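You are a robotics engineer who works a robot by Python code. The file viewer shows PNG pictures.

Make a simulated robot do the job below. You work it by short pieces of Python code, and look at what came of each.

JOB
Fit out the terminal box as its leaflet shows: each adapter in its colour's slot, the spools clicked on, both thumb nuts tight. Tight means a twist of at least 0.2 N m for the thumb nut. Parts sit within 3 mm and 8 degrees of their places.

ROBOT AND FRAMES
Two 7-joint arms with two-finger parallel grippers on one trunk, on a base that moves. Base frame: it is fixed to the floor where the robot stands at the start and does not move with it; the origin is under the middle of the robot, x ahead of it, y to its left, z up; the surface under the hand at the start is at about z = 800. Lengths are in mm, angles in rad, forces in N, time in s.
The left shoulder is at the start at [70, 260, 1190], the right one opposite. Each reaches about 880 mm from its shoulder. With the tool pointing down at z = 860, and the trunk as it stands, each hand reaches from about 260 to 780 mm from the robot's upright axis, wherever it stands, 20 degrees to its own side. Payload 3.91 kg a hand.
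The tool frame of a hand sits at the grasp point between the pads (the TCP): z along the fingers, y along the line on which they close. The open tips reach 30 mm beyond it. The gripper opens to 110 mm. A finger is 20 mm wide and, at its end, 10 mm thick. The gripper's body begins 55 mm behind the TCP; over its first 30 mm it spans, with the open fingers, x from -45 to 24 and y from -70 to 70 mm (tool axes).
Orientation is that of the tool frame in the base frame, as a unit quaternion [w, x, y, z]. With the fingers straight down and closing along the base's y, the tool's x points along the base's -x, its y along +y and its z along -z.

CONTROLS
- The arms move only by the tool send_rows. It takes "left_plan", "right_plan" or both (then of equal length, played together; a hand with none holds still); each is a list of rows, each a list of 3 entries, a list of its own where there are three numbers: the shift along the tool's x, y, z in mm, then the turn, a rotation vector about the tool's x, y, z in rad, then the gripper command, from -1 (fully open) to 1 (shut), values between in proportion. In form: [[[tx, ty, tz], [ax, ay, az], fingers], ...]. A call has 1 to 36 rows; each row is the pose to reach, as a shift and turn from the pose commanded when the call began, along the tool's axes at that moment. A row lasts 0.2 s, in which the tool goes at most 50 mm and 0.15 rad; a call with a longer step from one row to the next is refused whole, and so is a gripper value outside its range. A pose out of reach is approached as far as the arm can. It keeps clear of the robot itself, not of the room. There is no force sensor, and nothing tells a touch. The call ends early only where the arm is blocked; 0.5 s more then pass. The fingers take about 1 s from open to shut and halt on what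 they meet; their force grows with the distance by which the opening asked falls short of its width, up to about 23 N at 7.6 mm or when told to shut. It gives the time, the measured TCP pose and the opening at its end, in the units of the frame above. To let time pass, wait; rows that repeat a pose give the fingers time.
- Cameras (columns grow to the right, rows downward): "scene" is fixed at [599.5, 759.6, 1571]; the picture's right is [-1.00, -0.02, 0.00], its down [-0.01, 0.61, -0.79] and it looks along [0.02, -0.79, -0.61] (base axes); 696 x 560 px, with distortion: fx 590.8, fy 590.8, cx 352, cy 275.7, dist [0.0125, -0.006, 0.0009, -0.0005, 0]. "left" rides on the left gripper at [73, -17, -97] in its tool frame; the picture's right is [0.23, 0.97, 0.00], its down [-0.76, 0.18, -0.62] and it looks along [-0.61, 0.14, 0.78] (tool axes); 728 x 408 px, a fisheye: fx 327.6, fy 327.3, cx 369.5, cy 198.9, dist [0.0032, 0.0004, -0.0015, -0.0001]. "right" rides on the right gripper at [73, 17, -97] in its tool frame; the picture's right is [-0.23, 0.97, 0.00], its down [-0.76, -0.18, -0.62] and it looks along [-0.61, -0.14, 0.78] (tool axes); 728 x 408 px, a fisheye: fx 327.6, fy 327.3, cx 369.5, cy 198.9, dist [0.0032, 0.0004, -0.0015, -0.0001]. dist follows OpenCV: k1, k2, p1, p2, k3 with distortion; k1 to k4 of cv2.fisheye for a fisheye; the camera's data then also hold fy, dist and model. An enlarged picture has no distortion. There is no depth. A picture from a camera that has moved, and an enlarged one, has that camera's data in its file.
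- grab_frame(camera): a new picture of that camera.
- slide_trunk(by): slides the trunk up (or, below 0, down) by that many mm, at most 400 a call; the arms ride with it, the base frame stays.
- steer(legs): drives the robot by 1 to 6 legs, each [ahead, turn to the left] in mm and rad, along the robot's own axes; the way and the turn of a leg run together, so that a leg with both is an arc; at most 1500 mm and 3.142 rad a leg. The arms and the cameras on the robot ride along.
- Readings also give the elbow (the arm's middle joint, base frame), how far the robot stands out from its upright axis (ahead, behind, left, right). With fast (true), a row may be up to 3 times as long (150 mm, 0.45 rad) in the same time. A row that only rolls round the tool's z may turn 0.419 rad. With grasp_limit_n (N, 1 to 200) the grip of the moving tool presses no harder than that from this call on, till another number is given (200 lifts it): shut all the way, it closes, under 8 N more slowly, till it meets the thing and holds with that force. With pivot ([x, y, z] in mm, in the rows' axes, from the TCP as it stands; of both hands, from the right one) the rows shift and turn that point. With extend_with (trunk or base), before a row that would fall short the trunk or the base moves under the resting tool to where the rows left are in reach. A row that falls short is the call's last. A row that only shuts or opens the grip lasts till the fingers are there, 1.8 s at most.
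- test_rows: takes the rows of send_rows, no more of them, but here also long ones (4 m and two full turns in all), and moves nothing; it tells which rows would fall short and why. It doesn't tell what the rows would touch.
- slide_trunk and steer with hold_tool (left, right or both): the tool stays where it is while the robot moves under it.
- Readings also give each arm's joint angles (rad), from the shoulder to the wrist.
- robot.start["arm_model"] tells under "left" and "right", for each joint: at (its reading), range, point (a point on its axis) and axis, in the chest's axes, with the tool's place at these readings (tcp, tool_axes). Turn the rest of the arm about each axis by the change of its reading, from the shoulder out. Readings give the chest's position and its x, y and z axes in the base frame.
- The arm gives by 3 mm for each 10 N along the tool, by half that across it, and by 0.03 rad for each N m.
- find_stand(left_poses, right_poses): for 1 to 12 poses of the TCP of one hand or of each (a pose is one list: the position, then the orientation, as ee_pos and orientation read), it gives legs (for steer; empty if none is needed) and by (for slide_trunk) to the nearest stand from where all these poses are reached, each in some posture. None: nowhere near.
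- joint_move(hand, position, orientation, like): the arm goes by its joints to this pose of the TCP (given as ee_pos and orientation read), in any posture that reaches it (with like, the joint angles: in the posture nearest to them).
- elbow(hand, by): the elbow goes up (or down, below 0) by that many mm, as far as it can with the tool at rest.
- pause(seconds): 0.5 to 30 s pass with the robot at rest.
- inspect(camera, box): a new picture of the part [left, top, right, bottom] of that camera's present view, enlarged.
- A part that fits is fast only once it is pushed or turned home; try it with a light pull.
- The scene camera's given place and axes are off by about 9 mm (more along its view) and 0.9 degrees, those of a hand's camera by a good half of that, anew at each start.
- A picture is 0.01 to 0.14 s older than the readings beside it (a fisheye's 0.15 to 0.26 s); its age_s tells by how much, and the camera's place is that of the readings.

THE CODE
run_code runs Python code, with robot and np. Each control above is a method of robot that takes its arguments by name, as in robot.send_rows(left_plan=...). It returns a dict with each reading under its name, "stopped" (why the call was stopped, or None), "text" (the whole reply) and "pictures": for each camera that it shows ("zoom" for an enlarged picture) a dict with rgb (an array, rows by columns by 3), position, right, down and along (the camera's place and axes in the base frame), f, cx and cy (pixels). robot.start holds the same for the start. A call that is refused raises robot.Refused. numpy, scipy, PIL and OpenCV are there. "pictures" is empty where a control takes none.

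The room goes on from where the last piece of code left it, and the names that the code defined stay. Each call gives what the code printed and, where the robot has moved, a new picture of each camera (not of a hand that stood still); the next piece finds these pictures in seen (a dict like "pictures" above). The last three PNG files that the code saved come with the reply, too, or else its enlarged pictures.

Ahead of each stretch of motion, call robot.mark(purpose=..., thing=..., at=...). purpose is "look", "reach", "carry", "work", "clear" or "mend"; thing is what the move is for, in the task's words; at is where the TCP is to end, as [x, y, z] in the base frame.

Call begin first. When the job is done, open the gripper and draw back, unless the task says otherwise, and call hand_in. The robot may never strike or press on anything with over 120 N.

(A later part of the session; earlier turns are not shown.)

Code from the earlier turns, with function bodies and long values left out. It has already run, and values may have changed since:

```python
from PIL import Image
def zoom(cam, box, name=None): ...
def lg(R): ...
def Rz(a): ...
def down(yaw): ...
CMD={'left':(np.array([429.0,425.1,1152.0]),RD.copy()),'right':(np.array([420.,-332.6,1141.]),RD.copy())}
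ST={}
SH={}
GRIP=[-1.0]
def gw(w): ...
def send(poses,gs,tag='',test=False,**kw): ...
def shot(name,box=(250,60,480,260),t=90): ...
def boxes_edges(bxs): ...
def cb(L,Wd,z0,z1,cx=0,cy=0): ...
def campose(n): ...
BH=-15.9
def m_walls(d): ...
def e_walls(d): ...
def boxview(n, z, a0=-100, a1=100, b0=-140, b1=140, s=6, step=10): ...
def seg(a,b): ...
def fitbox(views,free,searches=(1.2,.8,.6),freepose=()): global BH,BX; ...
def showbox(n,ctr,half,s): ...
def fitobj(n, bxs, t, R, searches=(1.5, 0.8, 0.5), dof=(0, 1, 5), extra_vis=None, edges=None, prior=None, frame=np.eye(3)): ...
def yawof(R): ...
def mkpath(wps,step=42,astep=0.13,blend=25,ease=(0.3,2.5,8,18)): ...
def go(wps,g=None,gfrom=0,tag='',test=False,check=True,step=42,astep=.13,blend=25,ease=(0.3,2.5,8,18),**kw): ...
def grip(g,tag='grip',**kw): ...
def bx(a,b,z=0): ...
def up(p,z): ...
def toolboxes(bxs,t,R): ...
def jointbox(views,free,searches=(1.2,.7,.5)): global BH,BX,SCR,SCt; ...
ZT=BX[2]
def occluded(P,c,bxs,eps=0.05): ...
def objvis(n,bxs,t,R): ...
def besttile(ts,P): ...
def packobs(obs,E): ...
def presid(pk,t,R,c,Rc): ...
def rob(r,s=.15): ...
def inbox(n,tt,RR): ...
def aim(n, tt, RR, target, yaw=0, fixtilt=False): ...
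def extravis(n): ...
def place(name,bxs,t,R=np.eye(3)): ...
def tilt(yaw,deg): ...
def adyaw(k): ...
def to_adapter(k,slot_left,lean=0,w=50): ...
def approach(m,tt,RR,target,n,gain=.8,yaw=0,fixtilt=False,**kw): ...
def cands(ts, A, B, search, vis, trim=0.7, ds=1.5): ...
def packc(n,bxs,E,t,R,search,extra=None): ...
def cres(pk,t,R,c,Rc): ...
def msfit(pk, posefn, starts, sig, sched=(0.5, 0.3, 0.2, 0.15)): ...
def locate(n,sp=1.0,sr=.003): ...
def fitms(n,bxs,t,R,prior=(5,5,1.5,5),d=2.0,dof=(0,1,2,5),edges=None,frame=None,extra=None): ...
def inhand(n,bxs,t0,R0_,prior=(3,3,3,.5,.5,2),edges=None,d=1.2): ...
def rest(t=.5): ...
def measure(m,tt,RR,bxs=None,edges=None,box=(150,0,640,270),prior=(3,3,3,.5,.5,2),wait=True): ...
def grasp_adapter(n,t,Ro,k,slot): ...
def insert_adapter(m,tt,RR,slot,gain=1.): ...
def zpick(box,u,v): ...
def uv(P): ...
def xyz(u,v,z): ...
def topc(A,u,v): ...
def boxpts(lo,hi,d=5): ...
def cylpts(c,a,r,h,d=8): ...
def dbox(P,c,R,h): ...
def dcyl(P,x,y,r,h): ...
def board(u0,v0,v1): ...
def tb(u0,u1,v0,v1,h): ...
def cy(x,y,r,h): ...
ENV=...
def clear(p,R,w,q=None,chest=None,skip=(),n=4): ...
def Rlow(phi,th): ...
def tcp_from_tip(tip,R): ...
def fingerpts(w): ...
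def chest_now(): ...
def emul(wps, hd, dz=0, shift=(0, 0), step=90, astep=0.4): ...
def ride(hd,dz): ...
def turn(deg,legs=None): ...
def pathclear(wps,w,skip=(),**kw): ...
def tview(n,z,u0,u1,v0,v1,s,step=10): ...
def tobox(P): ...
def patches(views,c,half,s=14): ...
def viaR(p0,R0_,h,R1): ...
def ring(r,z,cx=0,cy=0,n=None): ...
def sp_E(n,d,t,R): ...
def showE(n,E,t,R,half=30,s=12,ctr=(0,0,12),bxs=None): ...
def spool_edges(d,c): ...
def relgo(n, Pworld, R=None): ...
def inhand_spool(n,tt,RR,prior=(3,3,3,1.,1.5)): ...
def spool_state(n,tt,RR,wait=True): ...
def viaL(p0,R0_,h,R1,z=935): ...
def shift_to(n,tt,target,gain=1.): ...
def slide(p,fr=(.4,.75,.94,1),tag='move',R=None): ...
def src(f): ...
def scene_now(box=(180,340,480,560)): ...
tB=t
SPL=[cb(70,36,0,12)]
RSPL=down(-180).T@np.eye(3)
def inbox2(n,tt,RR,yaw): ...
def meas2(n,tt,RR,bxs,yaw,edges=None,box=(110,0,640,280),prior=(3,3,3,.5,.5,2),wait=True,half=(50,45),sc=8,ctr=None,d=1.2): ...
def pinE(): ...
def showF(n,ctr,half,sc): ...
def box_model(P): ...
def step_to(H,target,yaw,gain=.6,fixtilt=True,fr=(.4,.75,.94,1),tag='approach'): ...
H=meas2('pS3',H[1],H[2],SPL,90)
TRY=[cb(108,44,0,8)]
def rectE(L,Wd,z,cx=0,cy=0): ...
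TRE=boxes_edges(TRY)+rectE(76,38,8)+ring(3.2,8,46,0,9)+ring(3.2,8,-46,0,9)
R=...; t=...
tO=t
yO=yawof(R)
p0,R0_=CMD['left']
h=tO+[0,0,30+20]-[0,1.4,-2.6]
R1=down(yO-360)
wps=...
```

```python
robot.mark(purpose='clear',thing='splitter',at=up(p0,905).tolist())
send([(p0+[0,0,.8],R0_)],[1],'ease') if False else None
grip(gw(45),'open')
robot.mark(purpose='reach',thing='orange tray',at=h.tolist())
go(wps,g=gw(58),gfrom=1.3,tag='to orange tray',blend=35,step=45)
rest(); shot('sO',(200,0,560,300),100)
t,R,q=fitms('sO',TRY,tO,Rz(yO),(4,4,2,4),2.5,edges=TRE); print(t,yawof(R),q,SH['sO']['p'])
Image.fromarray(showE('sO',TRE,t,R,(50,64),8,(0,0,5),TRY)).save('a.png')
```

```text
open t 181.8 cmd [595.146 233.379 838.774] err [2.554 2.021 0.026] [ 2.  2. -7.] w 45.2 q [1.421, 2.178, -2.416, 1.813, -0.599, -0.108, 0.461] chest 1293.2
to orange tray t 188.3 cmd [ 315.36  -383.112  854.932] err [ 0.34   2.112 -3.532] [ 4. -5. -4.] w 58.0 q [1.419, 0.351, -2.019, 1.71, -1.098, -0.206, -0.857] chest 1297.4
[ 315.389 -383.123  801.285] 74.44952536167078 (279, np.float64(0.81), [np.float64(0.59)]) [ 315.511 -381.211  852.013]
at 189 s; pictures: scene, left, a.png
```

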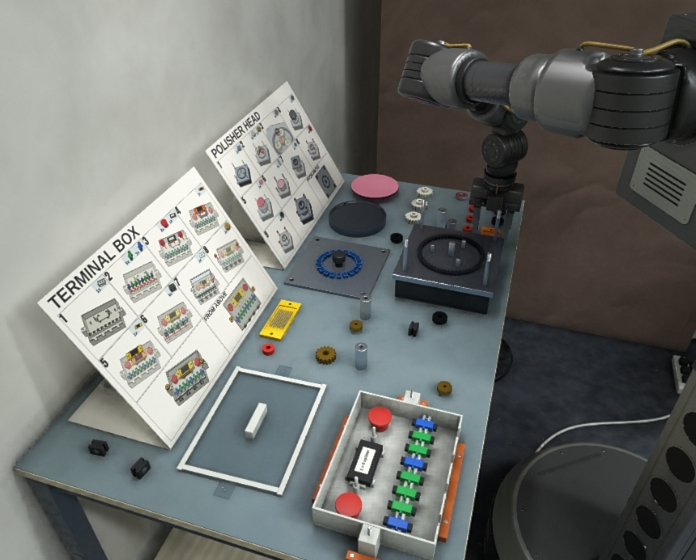

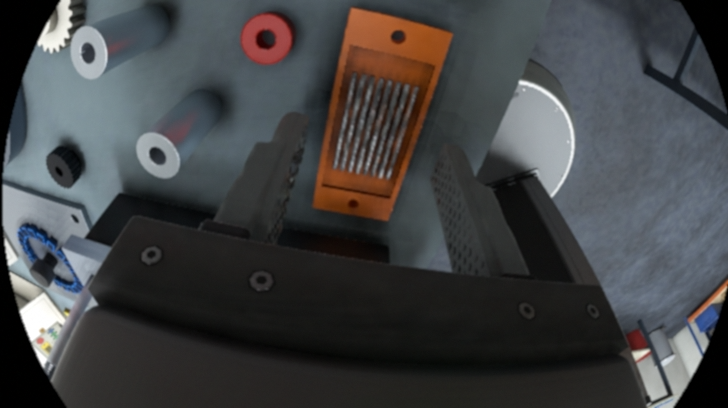

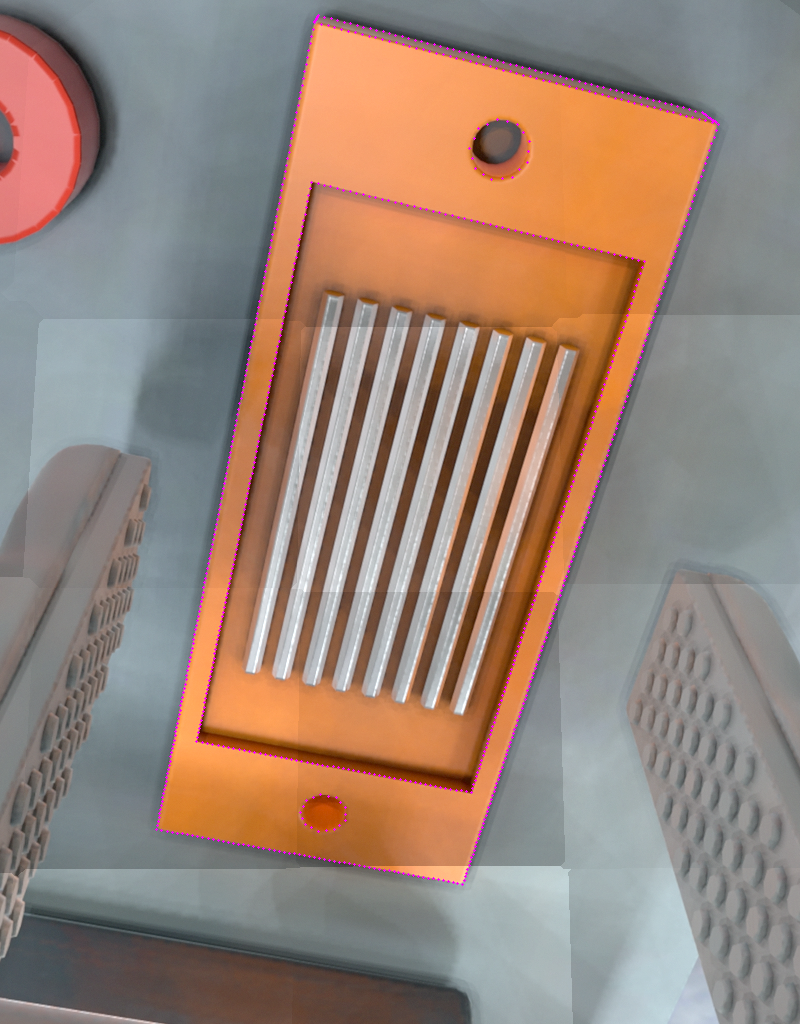

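```python
def grasp(n,t,Rtrue,ztcp,gain=.8,tag='grasp',g=1):
    pg,Rg=relgo(n,np.array(t)+[0,0,ztcp],Rtrue); p0,R0_=CMD['left']; print('shift',pg-p0,np.degrees(lg(Rg@R0_.T)))
    pg[:2]=p0[:2]+(pg[:2]-p0[:2])*gain
    ps=[(np.r_[pg[:2],p0[2]+f*(pg[2]-p0[2])],Rg) for f in (.4,.8,.97,1)]+[(pg,Rg)]
    return send(ps,[GRIP[0]]*4+[g],tag)
robot.mark(purpose='reach',thing='orange tray',at=(t+[0,0,33]).tolist())
grasp('sO',t,down(yawof(R)),32.3,.8,'grasp tray')
shot('gO',(250,0,520,260),100)
tt,RR=inhand('gO',TRY,[0,0,32.],RSPL,prior=(3,3,3,.5,.5,2),d=2,edges=TRE)
s=SH['gO']; Image.fromarray(showE('gO',TRE,s['p']+s['R']@tt,s['R']@RR,(50,64),8,(0,0,5),TRY)).save('a.png')
def heldclear(wps,L,Wd,z0,z1,skip=(),**kw):
    xs=np.linspace(-L/2,L/2,int(L/6)+2); ys=np.linspace(-Wd/2,Wd/2,int(Wd/6)+2)
    Q=np.array([[x,y,z] for x in xs for y in ys for z in(z0,z1)]); worst={}
    kw=dict(kw); kw['step']=10; kw['astep']=.03
    for p,R,_ in mkpath(wps,**kw):
        P=Q@R.T+p
        for k,f in ENV.items():
            if k not in skip: worst[k]=min(worst.get(k,1e9),round(float(f(P).min()),1))
    print('held',sorted(worst.items(),key=lambda a:a[1])[:6])
p0,R0_=CMD['left']; R1=down(BH-90)
h=bx(42,0,43)+[0,0,tt[2]]-[2.4,1.8,0]
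wps=[(up(p0,880),R0_),(up(p0,925)+[8,-20,0],down(-283)),((410,-450,950),down(-262)),((560,-400,955),down(-225)),((630,-170,950),down(-170)),((630,80,935),down(-125)),(up(h,915)+[0,-12,0],R1),(h,R1)]
go(wps,test=True,blend=35,step=45); pathclear(wps,44,skip=('box',),blend=35,step=45); heldclear(wps,108,44,24,32,blend=35)
```

```text
shift [ -0.122  -1.912 -18.428] [-0.239  0.184  0.027]
grasp tray t 190.9 cmd [ 315.262 -384.641  836.504] err [ 0.838  1.641 -2.804] [-1.  0. -3.] w 43.0 q [1.384, 0.346, -2.026, 1.669, -1.063, -0.223, -0.894] chest 1297.4
inhand gO [ 0.311 -0.121 33.098] [ 0.103 -0.369 -0.009] (269, np.float64(0.82), [np.float64(0.54)])
32 rows: every row is in reach
32 rows; least clearances [('table', 24.2), ('rr1', 24.3), ('sp3', 42.8), ('sp1', 57.8), ('st3', 58.8)] end q [ 1.571  2.35  -2.193  1.874 -0.97  -0.175  0.408]
held [('box', 3.1), ('bn1', 8.3), ('pbase', 21.0), ('rr1', 23.9), ('st4', 29.3), ('rr2', 30.4)]
at 191 s; pictures: scene, left, a.png
```

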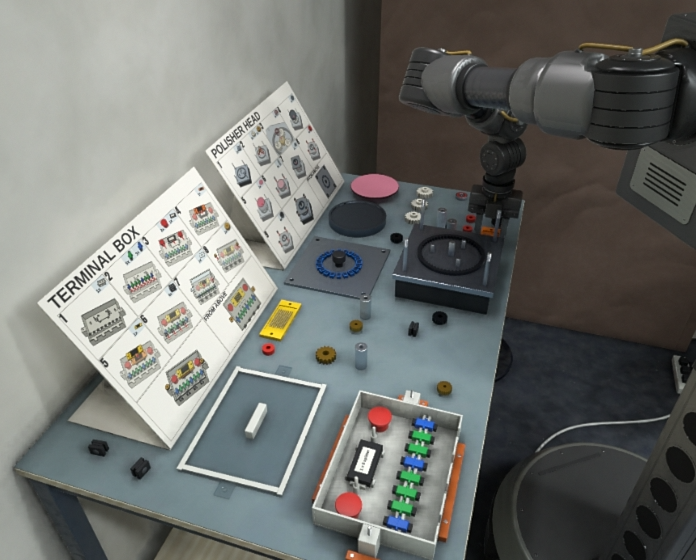

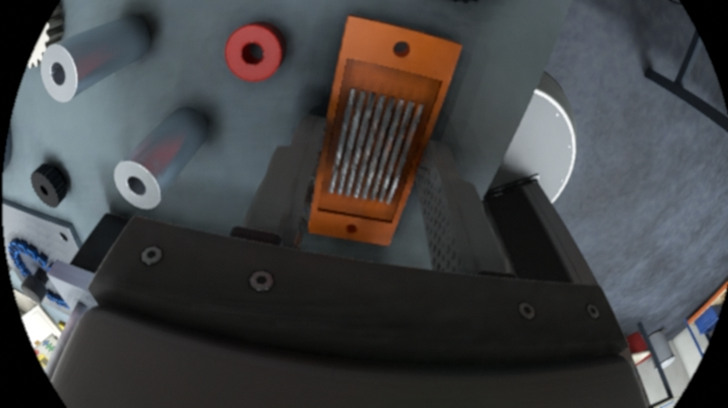

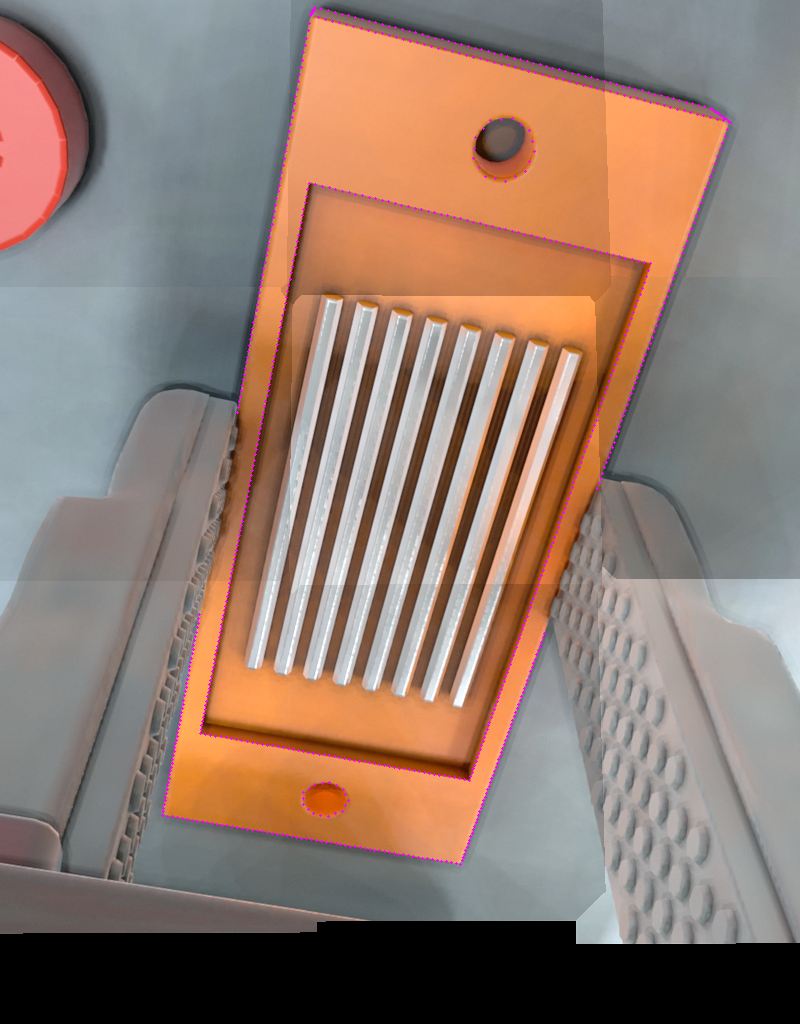

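```python
h=bx(42,0,44)+[0,0,tt[2]]-[2.4,1.8,0]
wps[-1]=(h,R1)
robot.mark(purpose='carry',thing='orange tray',at=h.tolist())
go(wps,tag='to pins',blend=35,step=45)
H=meas2('pO1',tt,RR,TRY,90,edges=TRE,half=(50,64),sc=7)
```

```text
to pins t 197.5 cmd [594.934 233.112 879.543] err [0.566 2.688 0.557] [ 4. -5. -5.] w 43.0 q [1.574, 2.368, -2.157, 1.885, -1.009, -0.182, 0.4] chest 1290.8
inhand pO1 [ 0.331 -0.148 33.172] [ 0.074 -0.057  0.031] (269, np.float64(0.86), [])
locate pO1 vs reading [ 0.968 -0.55  -0.626] [0.489 1.483 0.935] vs cmd [1.989 1.759 0.284] [ 5.515 -3.435 -4.196] n 195 score 0.8 [np.float64(0.61)]
in box [41.529  0.388 44.213] deg [-0.068  0.074 -0.262]
at 198 s; pictures: scene, left, a.png
```

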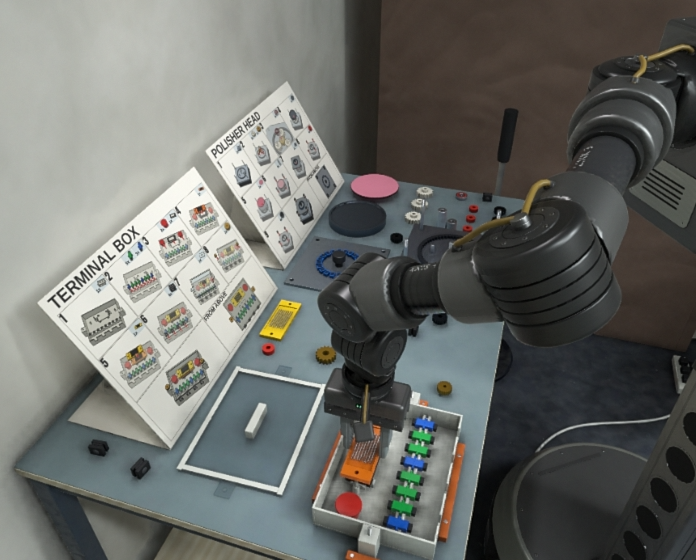

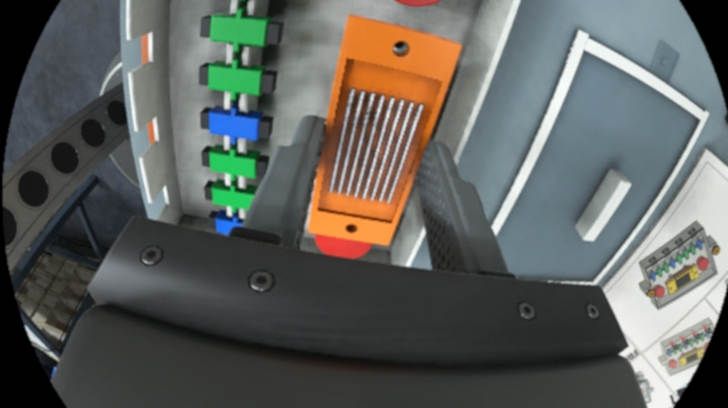

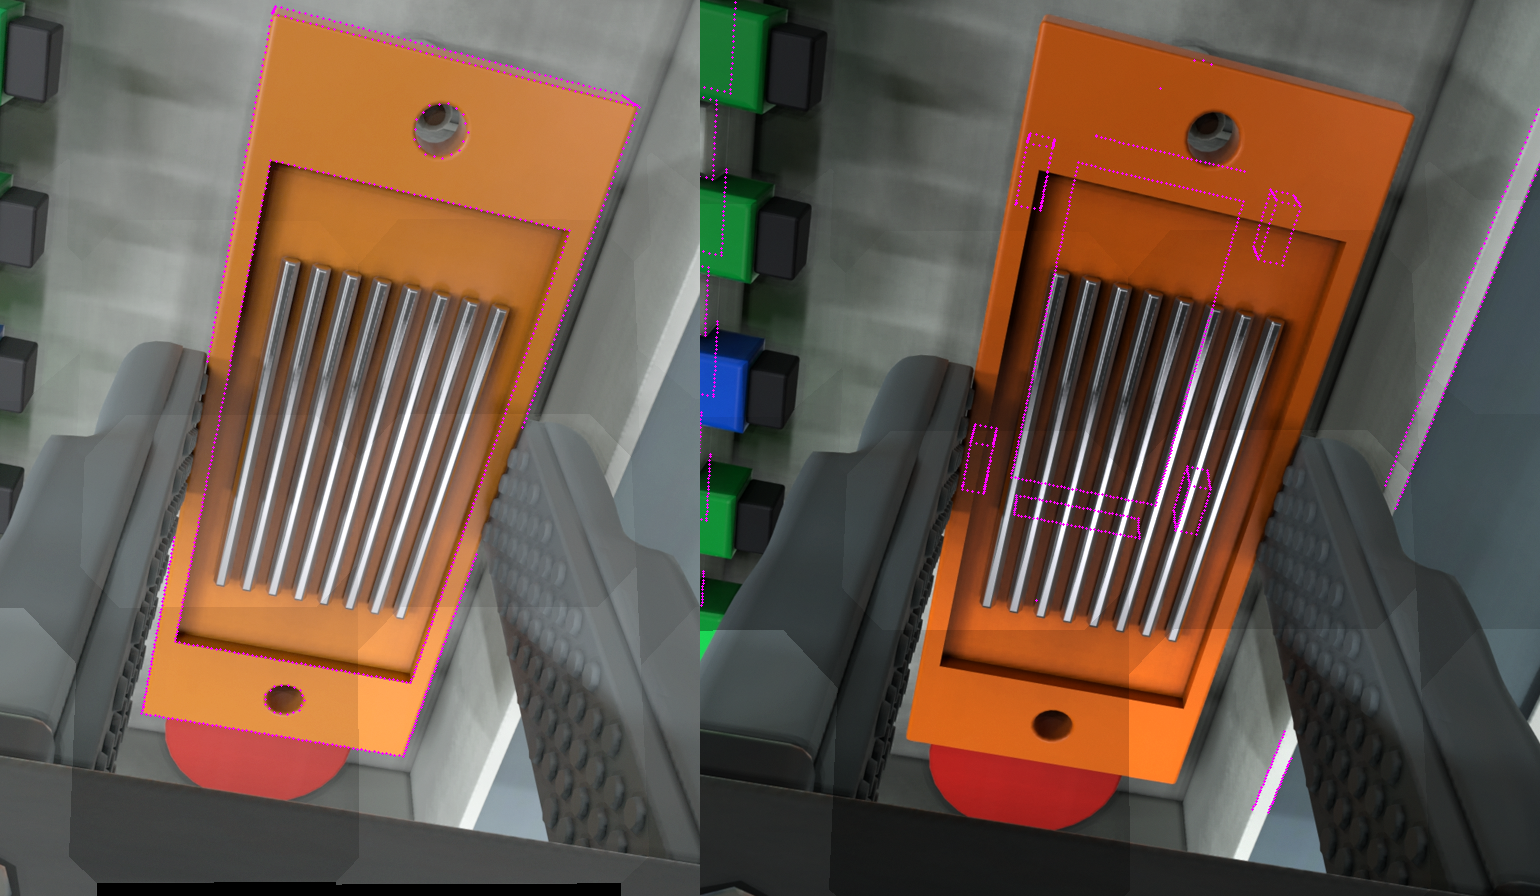

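```python
robot.mark(purpose='carry',thing='orange tray',at=(bx(42,0,40.5)+[0,0,33]).tolist())
step_to(H,(42,0,40.6),90,.6,fixtilt=False,fr=(.5,.9,1))
H=meas2('pO2',H[1],H[2],TRY,90,edges=TRE,half=(50,64),sc=7)
```

```text
move [ 0.351 -0.501 -3.613] [0.    0.    0.262]
approach t 198.7 cmd [595.144 232.812 875.93 ] err [2.156 1.688 0.97 ] [ 3.  2. -1.] w 43.0 q [1.581, 2.36, -2.168, 1.871, -1.011, -0.175, 0.407] chest 1290.8
inhand pO2 [ 0.331 -0.149 33.168] [ 0.004  0.006 -0.012] (269, np.float64(0.85), [])
locate pO2 vs reading [-0.258 -0.099 -0.311] [1.152 2.445 0.971] vs cmd [2.072 2.044 0.814] [ 5.102  4.865 -0.006] n 203 score 0.77 [np.float64(0.69)]
in box [41.551  0.363 41.135] deg [-0.213  0.527  0.253]
at 199 s; pictures: scene, left, a.png
```

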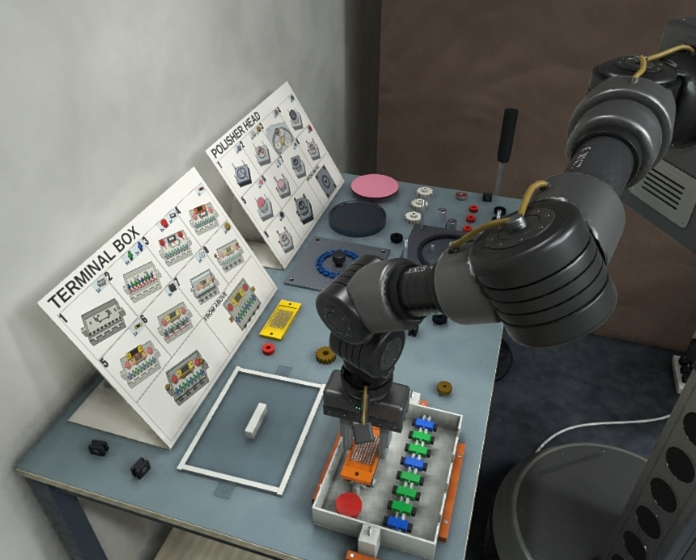

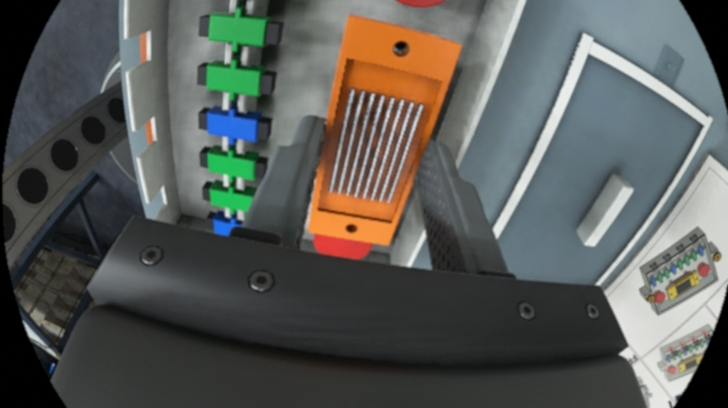

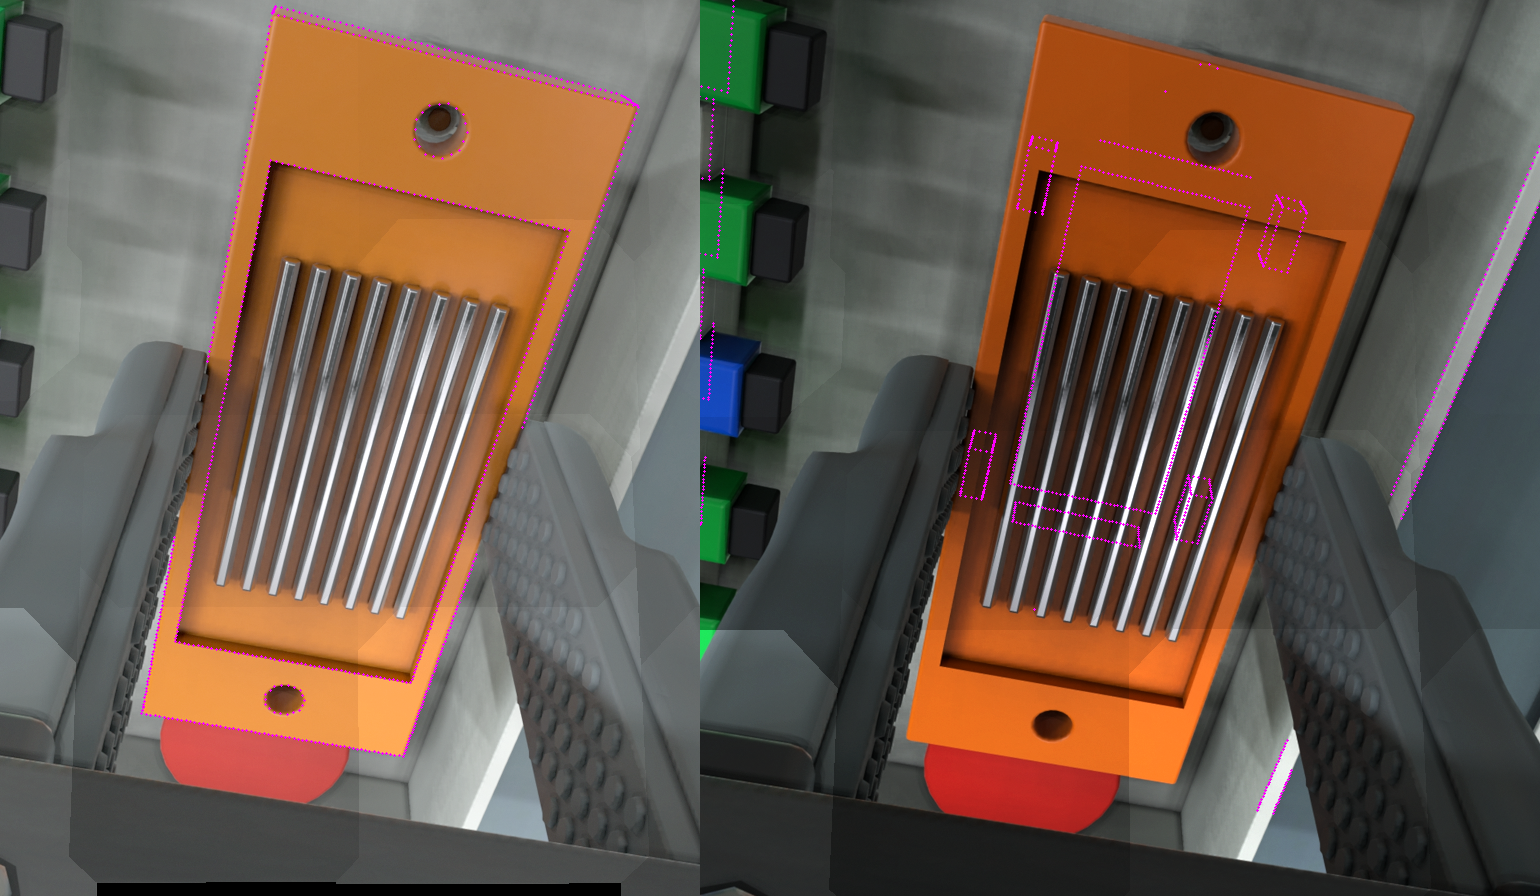

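```python
robot.mark(purpose='carry',thing='orange tray onto the pins',at=(bx(42,0,20.4)+[0,0,33]).tolist())
step_to(H,(42,0,19.8),90,1.,fixtilt=True,fr=(.02,.12,.28,.55,.8,.95,1),tag='insert')
H=meas2('pO3',H[1],H[2],TRY,90,edges=TRE,half=(50,64),sc=7)
```

```text
move [  0.005  -0.507 -21.335] [ 0.063 -0.565 -0.253]
insert t 200.8 cmd [595.149 232.304 854.595] err [2.151 2.196 0.805] [ 3. -5. -7.] w 43.0 q [1.658, 2.363, -2.243, 1.833, -0.981, -0.222, 0.36] chest 1293.2
inhand pO3 [ 0.329 -0.151 33.17 ] [ 0.044 -0.058  0.016] (267, np.float64(0.75), [])
locate pO3 vs reading [ 0.113 -0.172 -0.25 ] [0.637 3.225 1.794] vs cmd [1.655 1.448 0.742] [ 4.686 -1.929 -3.629] n 196 score 0.73 [np.float64(0.61)]
in box [41.98  -0.643 19.727] deg [ 0.023 -0.336 -0.228]
at 201 s; pictures: scene, left, a.png
```

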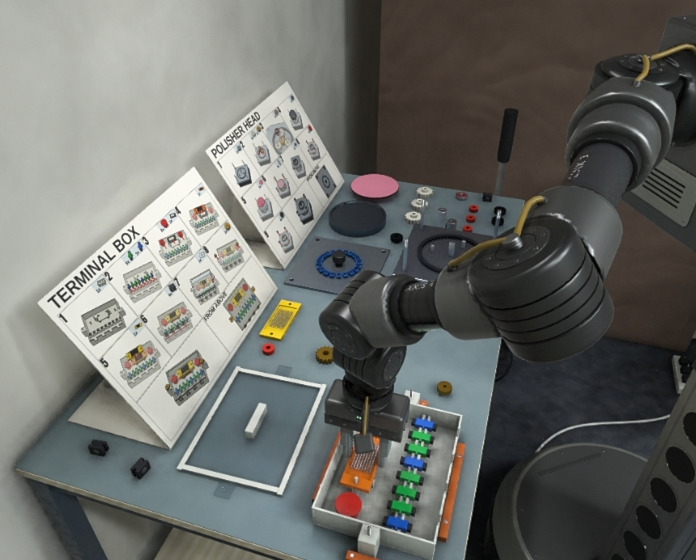

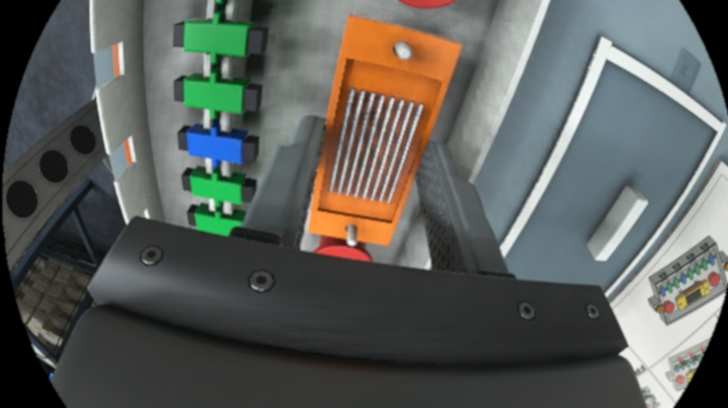

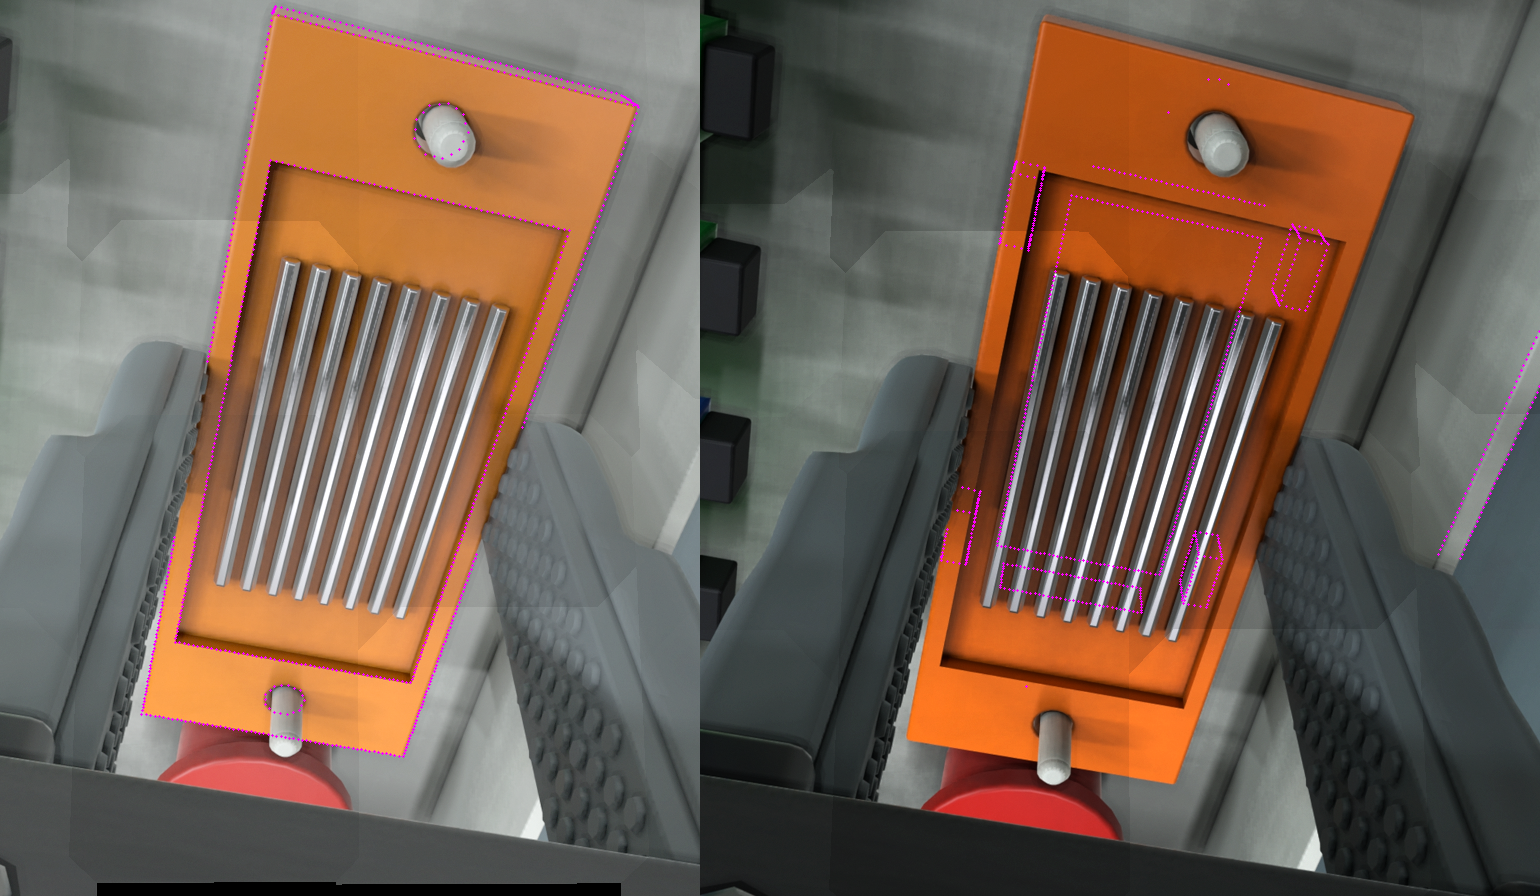

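```python
place('otray',[cb(44,108,0,8)],[42,0,20])
p0,R0_=CMD['left']
tY=xyz(762.6,123.7,0); yY=-16.1+90.4
h=tY+[0,0,50]-[1.5,1.5,-1]; R1=down(yY-180)
wps=[(up(p0,905),R0_),(up(h,905)+[-20,30,0],R1),(up(h,880),R1),(h,R1)]
go(wps,g=gw(54),test=True,blend=30,step=45); pathclear(wps,54,skip=('box','ytray'),blend=30,step=45)
print(clear(tY+[0,0,32],R1,54,skip=('ytray',)))
robot.mark(purpose='clear',thing='orange tray',at=up(p0,905).tolist())
grip(gw(52),'open')
robot.mark(purpose='reach',thing='yellow tray',at=h.tolist())
go(wps,g=gw(55),gfrom=1.2,tag='to yellow tray',blend=30,step=45)
rest(); shot('sY',(200,0,560,300),100)
t,R,q=fitms('sY',TRY,tY,Rz(yY),(4,4,2,4),2.5,edges=TRE); print(t,yawof(R),q,SH['sY']['p'])
Image.fromarray(showE('sY',TRE,t,R,(50,64),8,(0,0,5),TRY)).save('a.png')
```

```text
14 rows: every row is in reach
14 rows; least clearances [('leaf1', 16.8), ('foot1', 19.8), ('table', 21.0), ('sp1', 48.2), ('gear', 59.9)] end q [ 1.519  1.334 -2.267  1.307 -0.84   0.166  0.98 ]
[('table', 2.0), ('foot1', 8.3), ('leaf1', 8.8), ('red', 64.0)]
open t 202.1 cmd [595.149 232.304 854.595] err [2.551 1.396 0.305] [ 1. -3. -7.] w 52.0 q [1.66, 2.363, -2.248, 1.829, -0.977, -0.222, 0.358] chest 1293.1
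to yellow tray t 205.2 cmd [765.494 -94.132 853.445] err [1.606 0.332 0.755] [ 4. -2. -3.] w 55.1 q [1.396, 1.347, -2.086, 1.288, -0.901, 0.136, 0.935] chest 1293.7
[767.229 -94.383 801.467] 74.25822270682184 (279, np.float64(0.81), [np.float64(0.55)]) [767.269 -93.735 854.411]
at 206 s; pictures: scene, left, a.png
```

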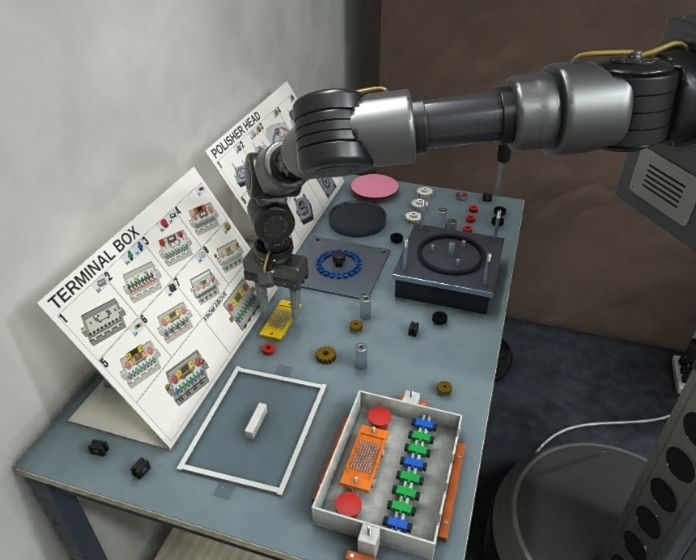

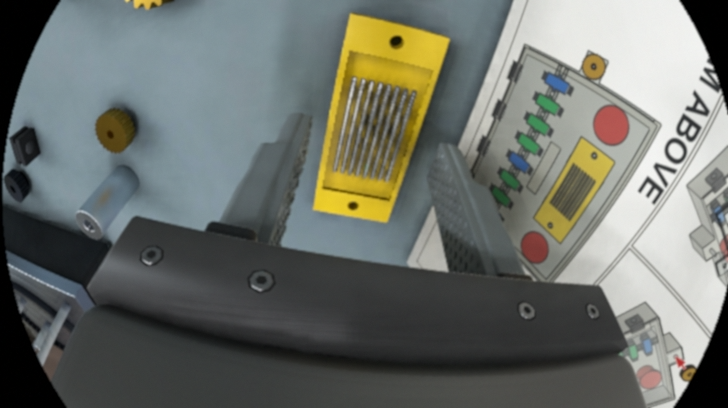

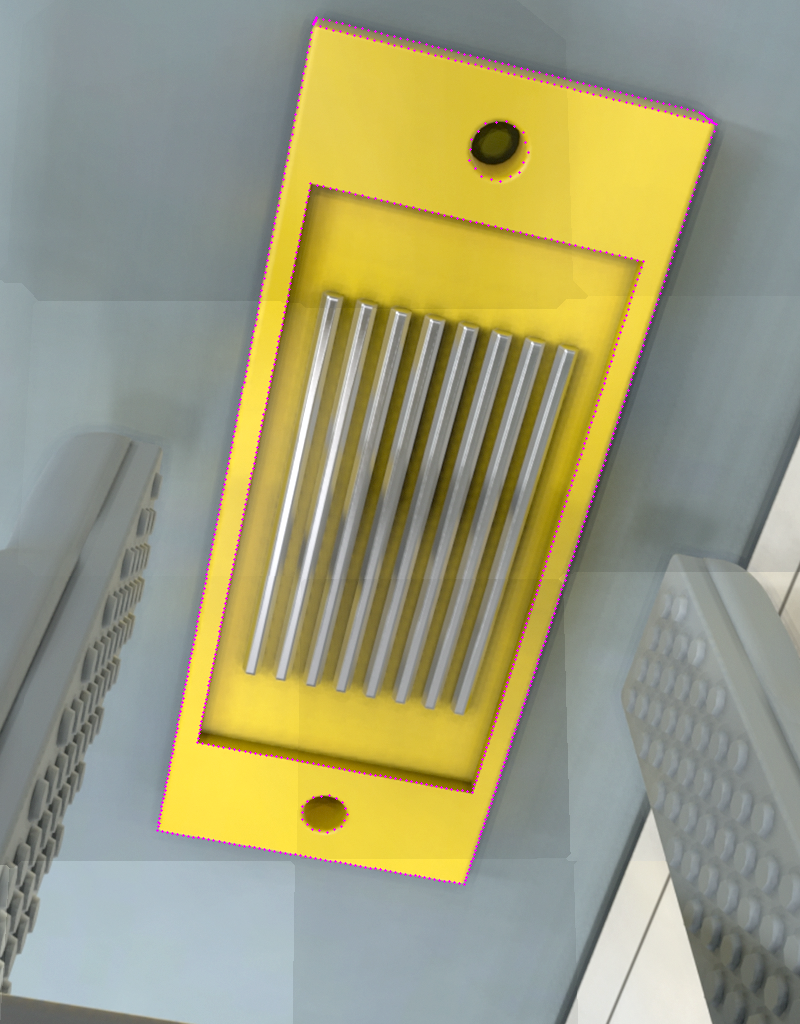

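```python
SH['sYg']=dict(SH['sY']); SH['sYg']['tiles']=[zoom('left',[0,110,80,190]),zoom('left',[75,90,155,170])]
leaf=zoom('left',[460,30,680,270],'b.png')
robot.mark(purpose='reach',thing='yellow tray',at=(t+[0,0,33]).tolist())
grasp('sY',t,down(yawof(R)-180),32.6,.8,'grasp tray')
shot('gY',(250,0,520,260),100)
tt,RR=inhand('gY',TRY,[0,0,32.6],RSPL,prior=(3,3,3,.5,.5,2),d=2,edges=TRE)
assert 42<ST['left_width']<44.5 and tt[2]<34.5
p0,R0_=CMD['left']; R1=down(BH-90)
h=bx(42,0,44)+[0,0,tt[2]]-[2.0,1.8,0.5]
wps=[(up(p0,870),R0_),(up(p0,905)+[-12,5,0],R0_),(up(h,912)+[6,-14,0],R1),(h,R1)]
heldclear(wps,108,44,24,33,skip=('ytray',),blend=30)
robot.mark(purpose='carry',thing='yellow tray',at=h.tolist())
go(wps,tag='to pins',blend=30,step=45)
H=meas2('pY1',tt,RR,TRY,90,edges=TRE,half=(50,64),sc=7)
```

```text
shift [ -0.04   -0.648 -20.344] [-0.284  0.093  0.15 ]
grasp tray t 207.6 cmd [765.462 -94.65  833.101] err [ 0.538  1.65  -1.401] [ 1. -2.  5.] w 43.2 q [1.323, 1.318, -2.086, 1.25, -0.822, 0.159, 0.956] chest 1294.1
inhand gY [-0.545 -0.116 31.663] [0.056 0.044 0.146] (270, np.float64(0.82), [np.float64(0.54)])
held [('box', 1.2), ('red', 21.0), ('foot1', 24.8), ('leaf1', 25.4), ('sp1', 32.3), ('studR', 48.1)]
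to pins t 210.7 cmd [595.334 233.112 877.608] err [1.166 2.088 1.692] [ 2. -3. -5.] w 43.2 q [1.545, 2.354, -2.166, 1.89, -0.976, -0.168, 0.415] chest 1289.0
inhand pY1 [-0.525 -0.145 31.668] [0.054 0.037 0.014] (269, np.float64(0.86), [])
locate pY1 vs reading [-0.544 -0.493  0.458] [0.666 1.104 1.695] vs cmd [0.646 1.399 1.156] [ 4.358 -2.254 -2.219] n 197 score 0.74 [np.float64(0.66)]
in box [40.69  -1.125 44.649] deg [ 0.357  0.053 -0.287]
at 211 s; pictures: scene, left, b.png, a.png
```

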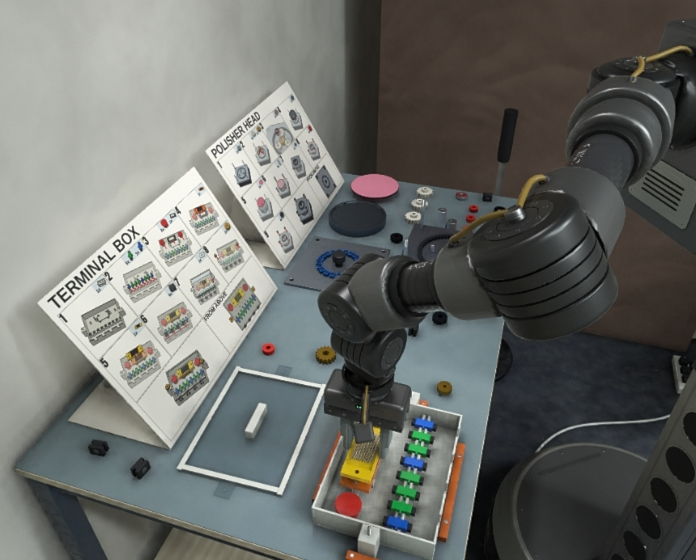

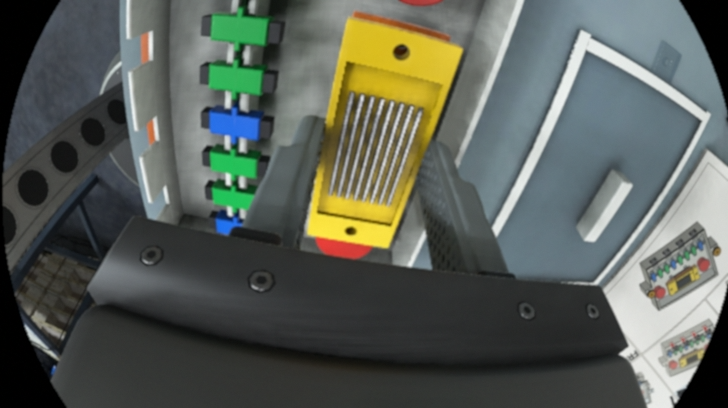

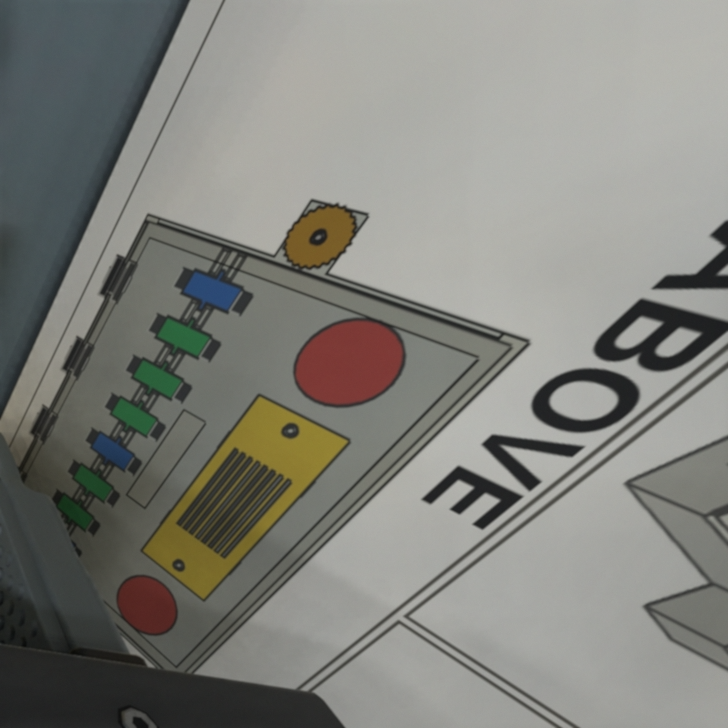

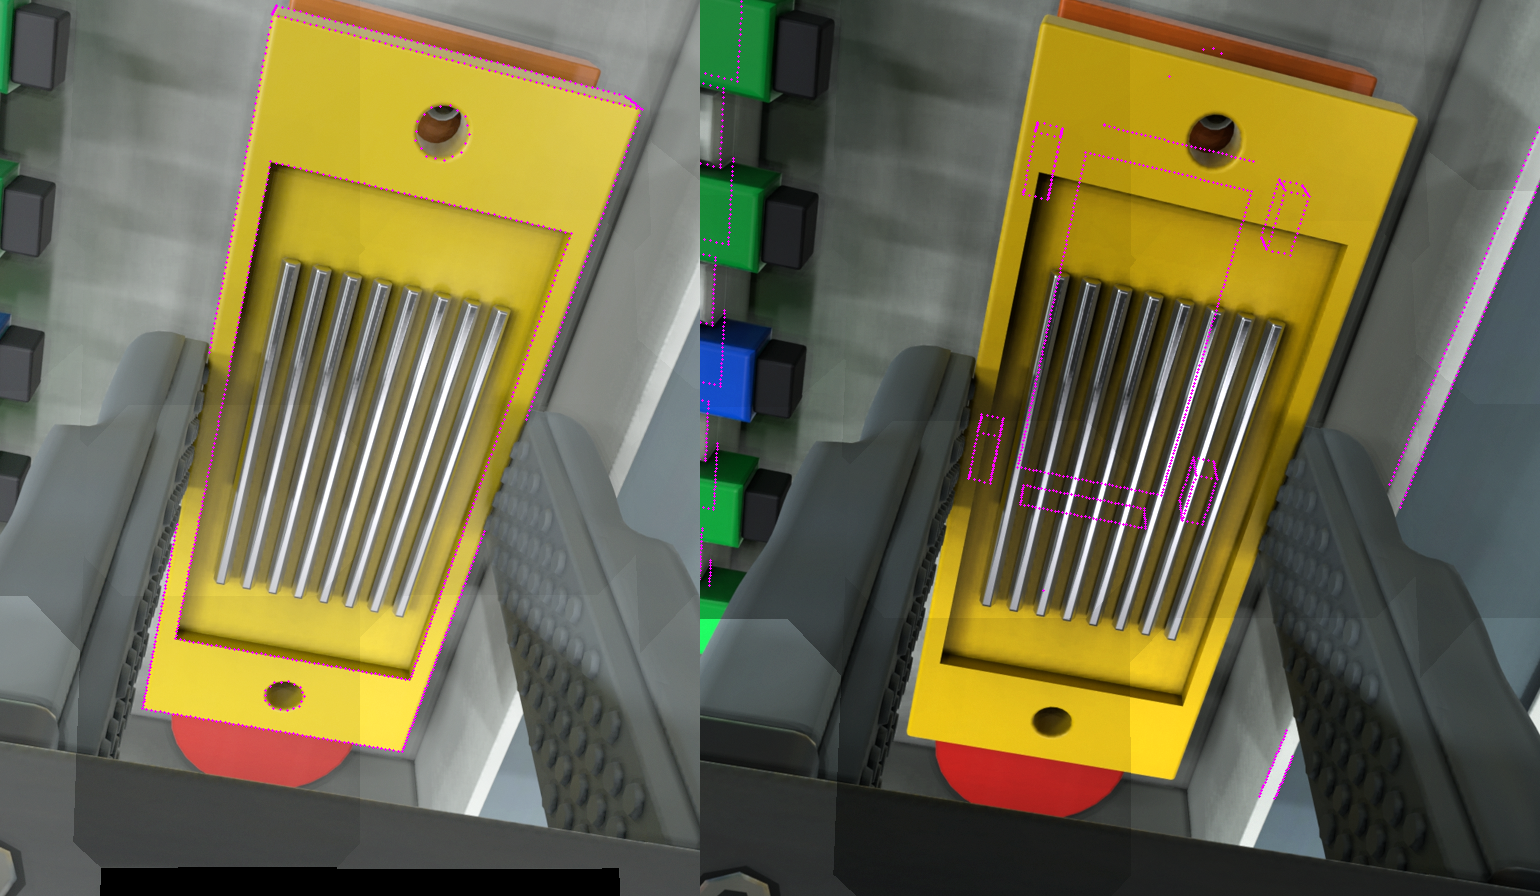

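```python
robot.mark(purpose='carry',thing='yellow tray',at=(bx(42,0,40.8)+[0,0,32]).tolist())
step_to(H,(42,0,40.8),90,.75,fixtilt=False,fr=(.5,.9,1))
H=meas2('pY2',H[1],H[2],TRY,90,edges=TRE,half=(50,64),sc=7)
```

```text
move [ 1.564  0.73  -3.849] [0.    0.    0.287]
approach t 211.9 cmd [596.506 233.66  873.759] err [1.894 0.24  1.141] [ 2. -3.  1.] w 43.2 q [1.555, 2.347, -2.18, 1.873, -0.969, -0.168, 0.414] chest 1289.0
inhand pY2 [-0.529 -0.146 31.673] [ 0.02  -0.001 -0.002] (269, np.float64(0.86), [])
locate pY2 vs reading [-0.102  0.889 -0.432] [ 0.896  2.637 -0.249] vs cmd [1.185 1.97  0.56 ] [ 4.673 -2.354  1.241] n 214 score 0.74 [np.float64(0.69)]
in box [42.039  0.42  40.199] deg [0.374 0.073 0.201]
at 212 s; pictures: scene, left, a.png
```

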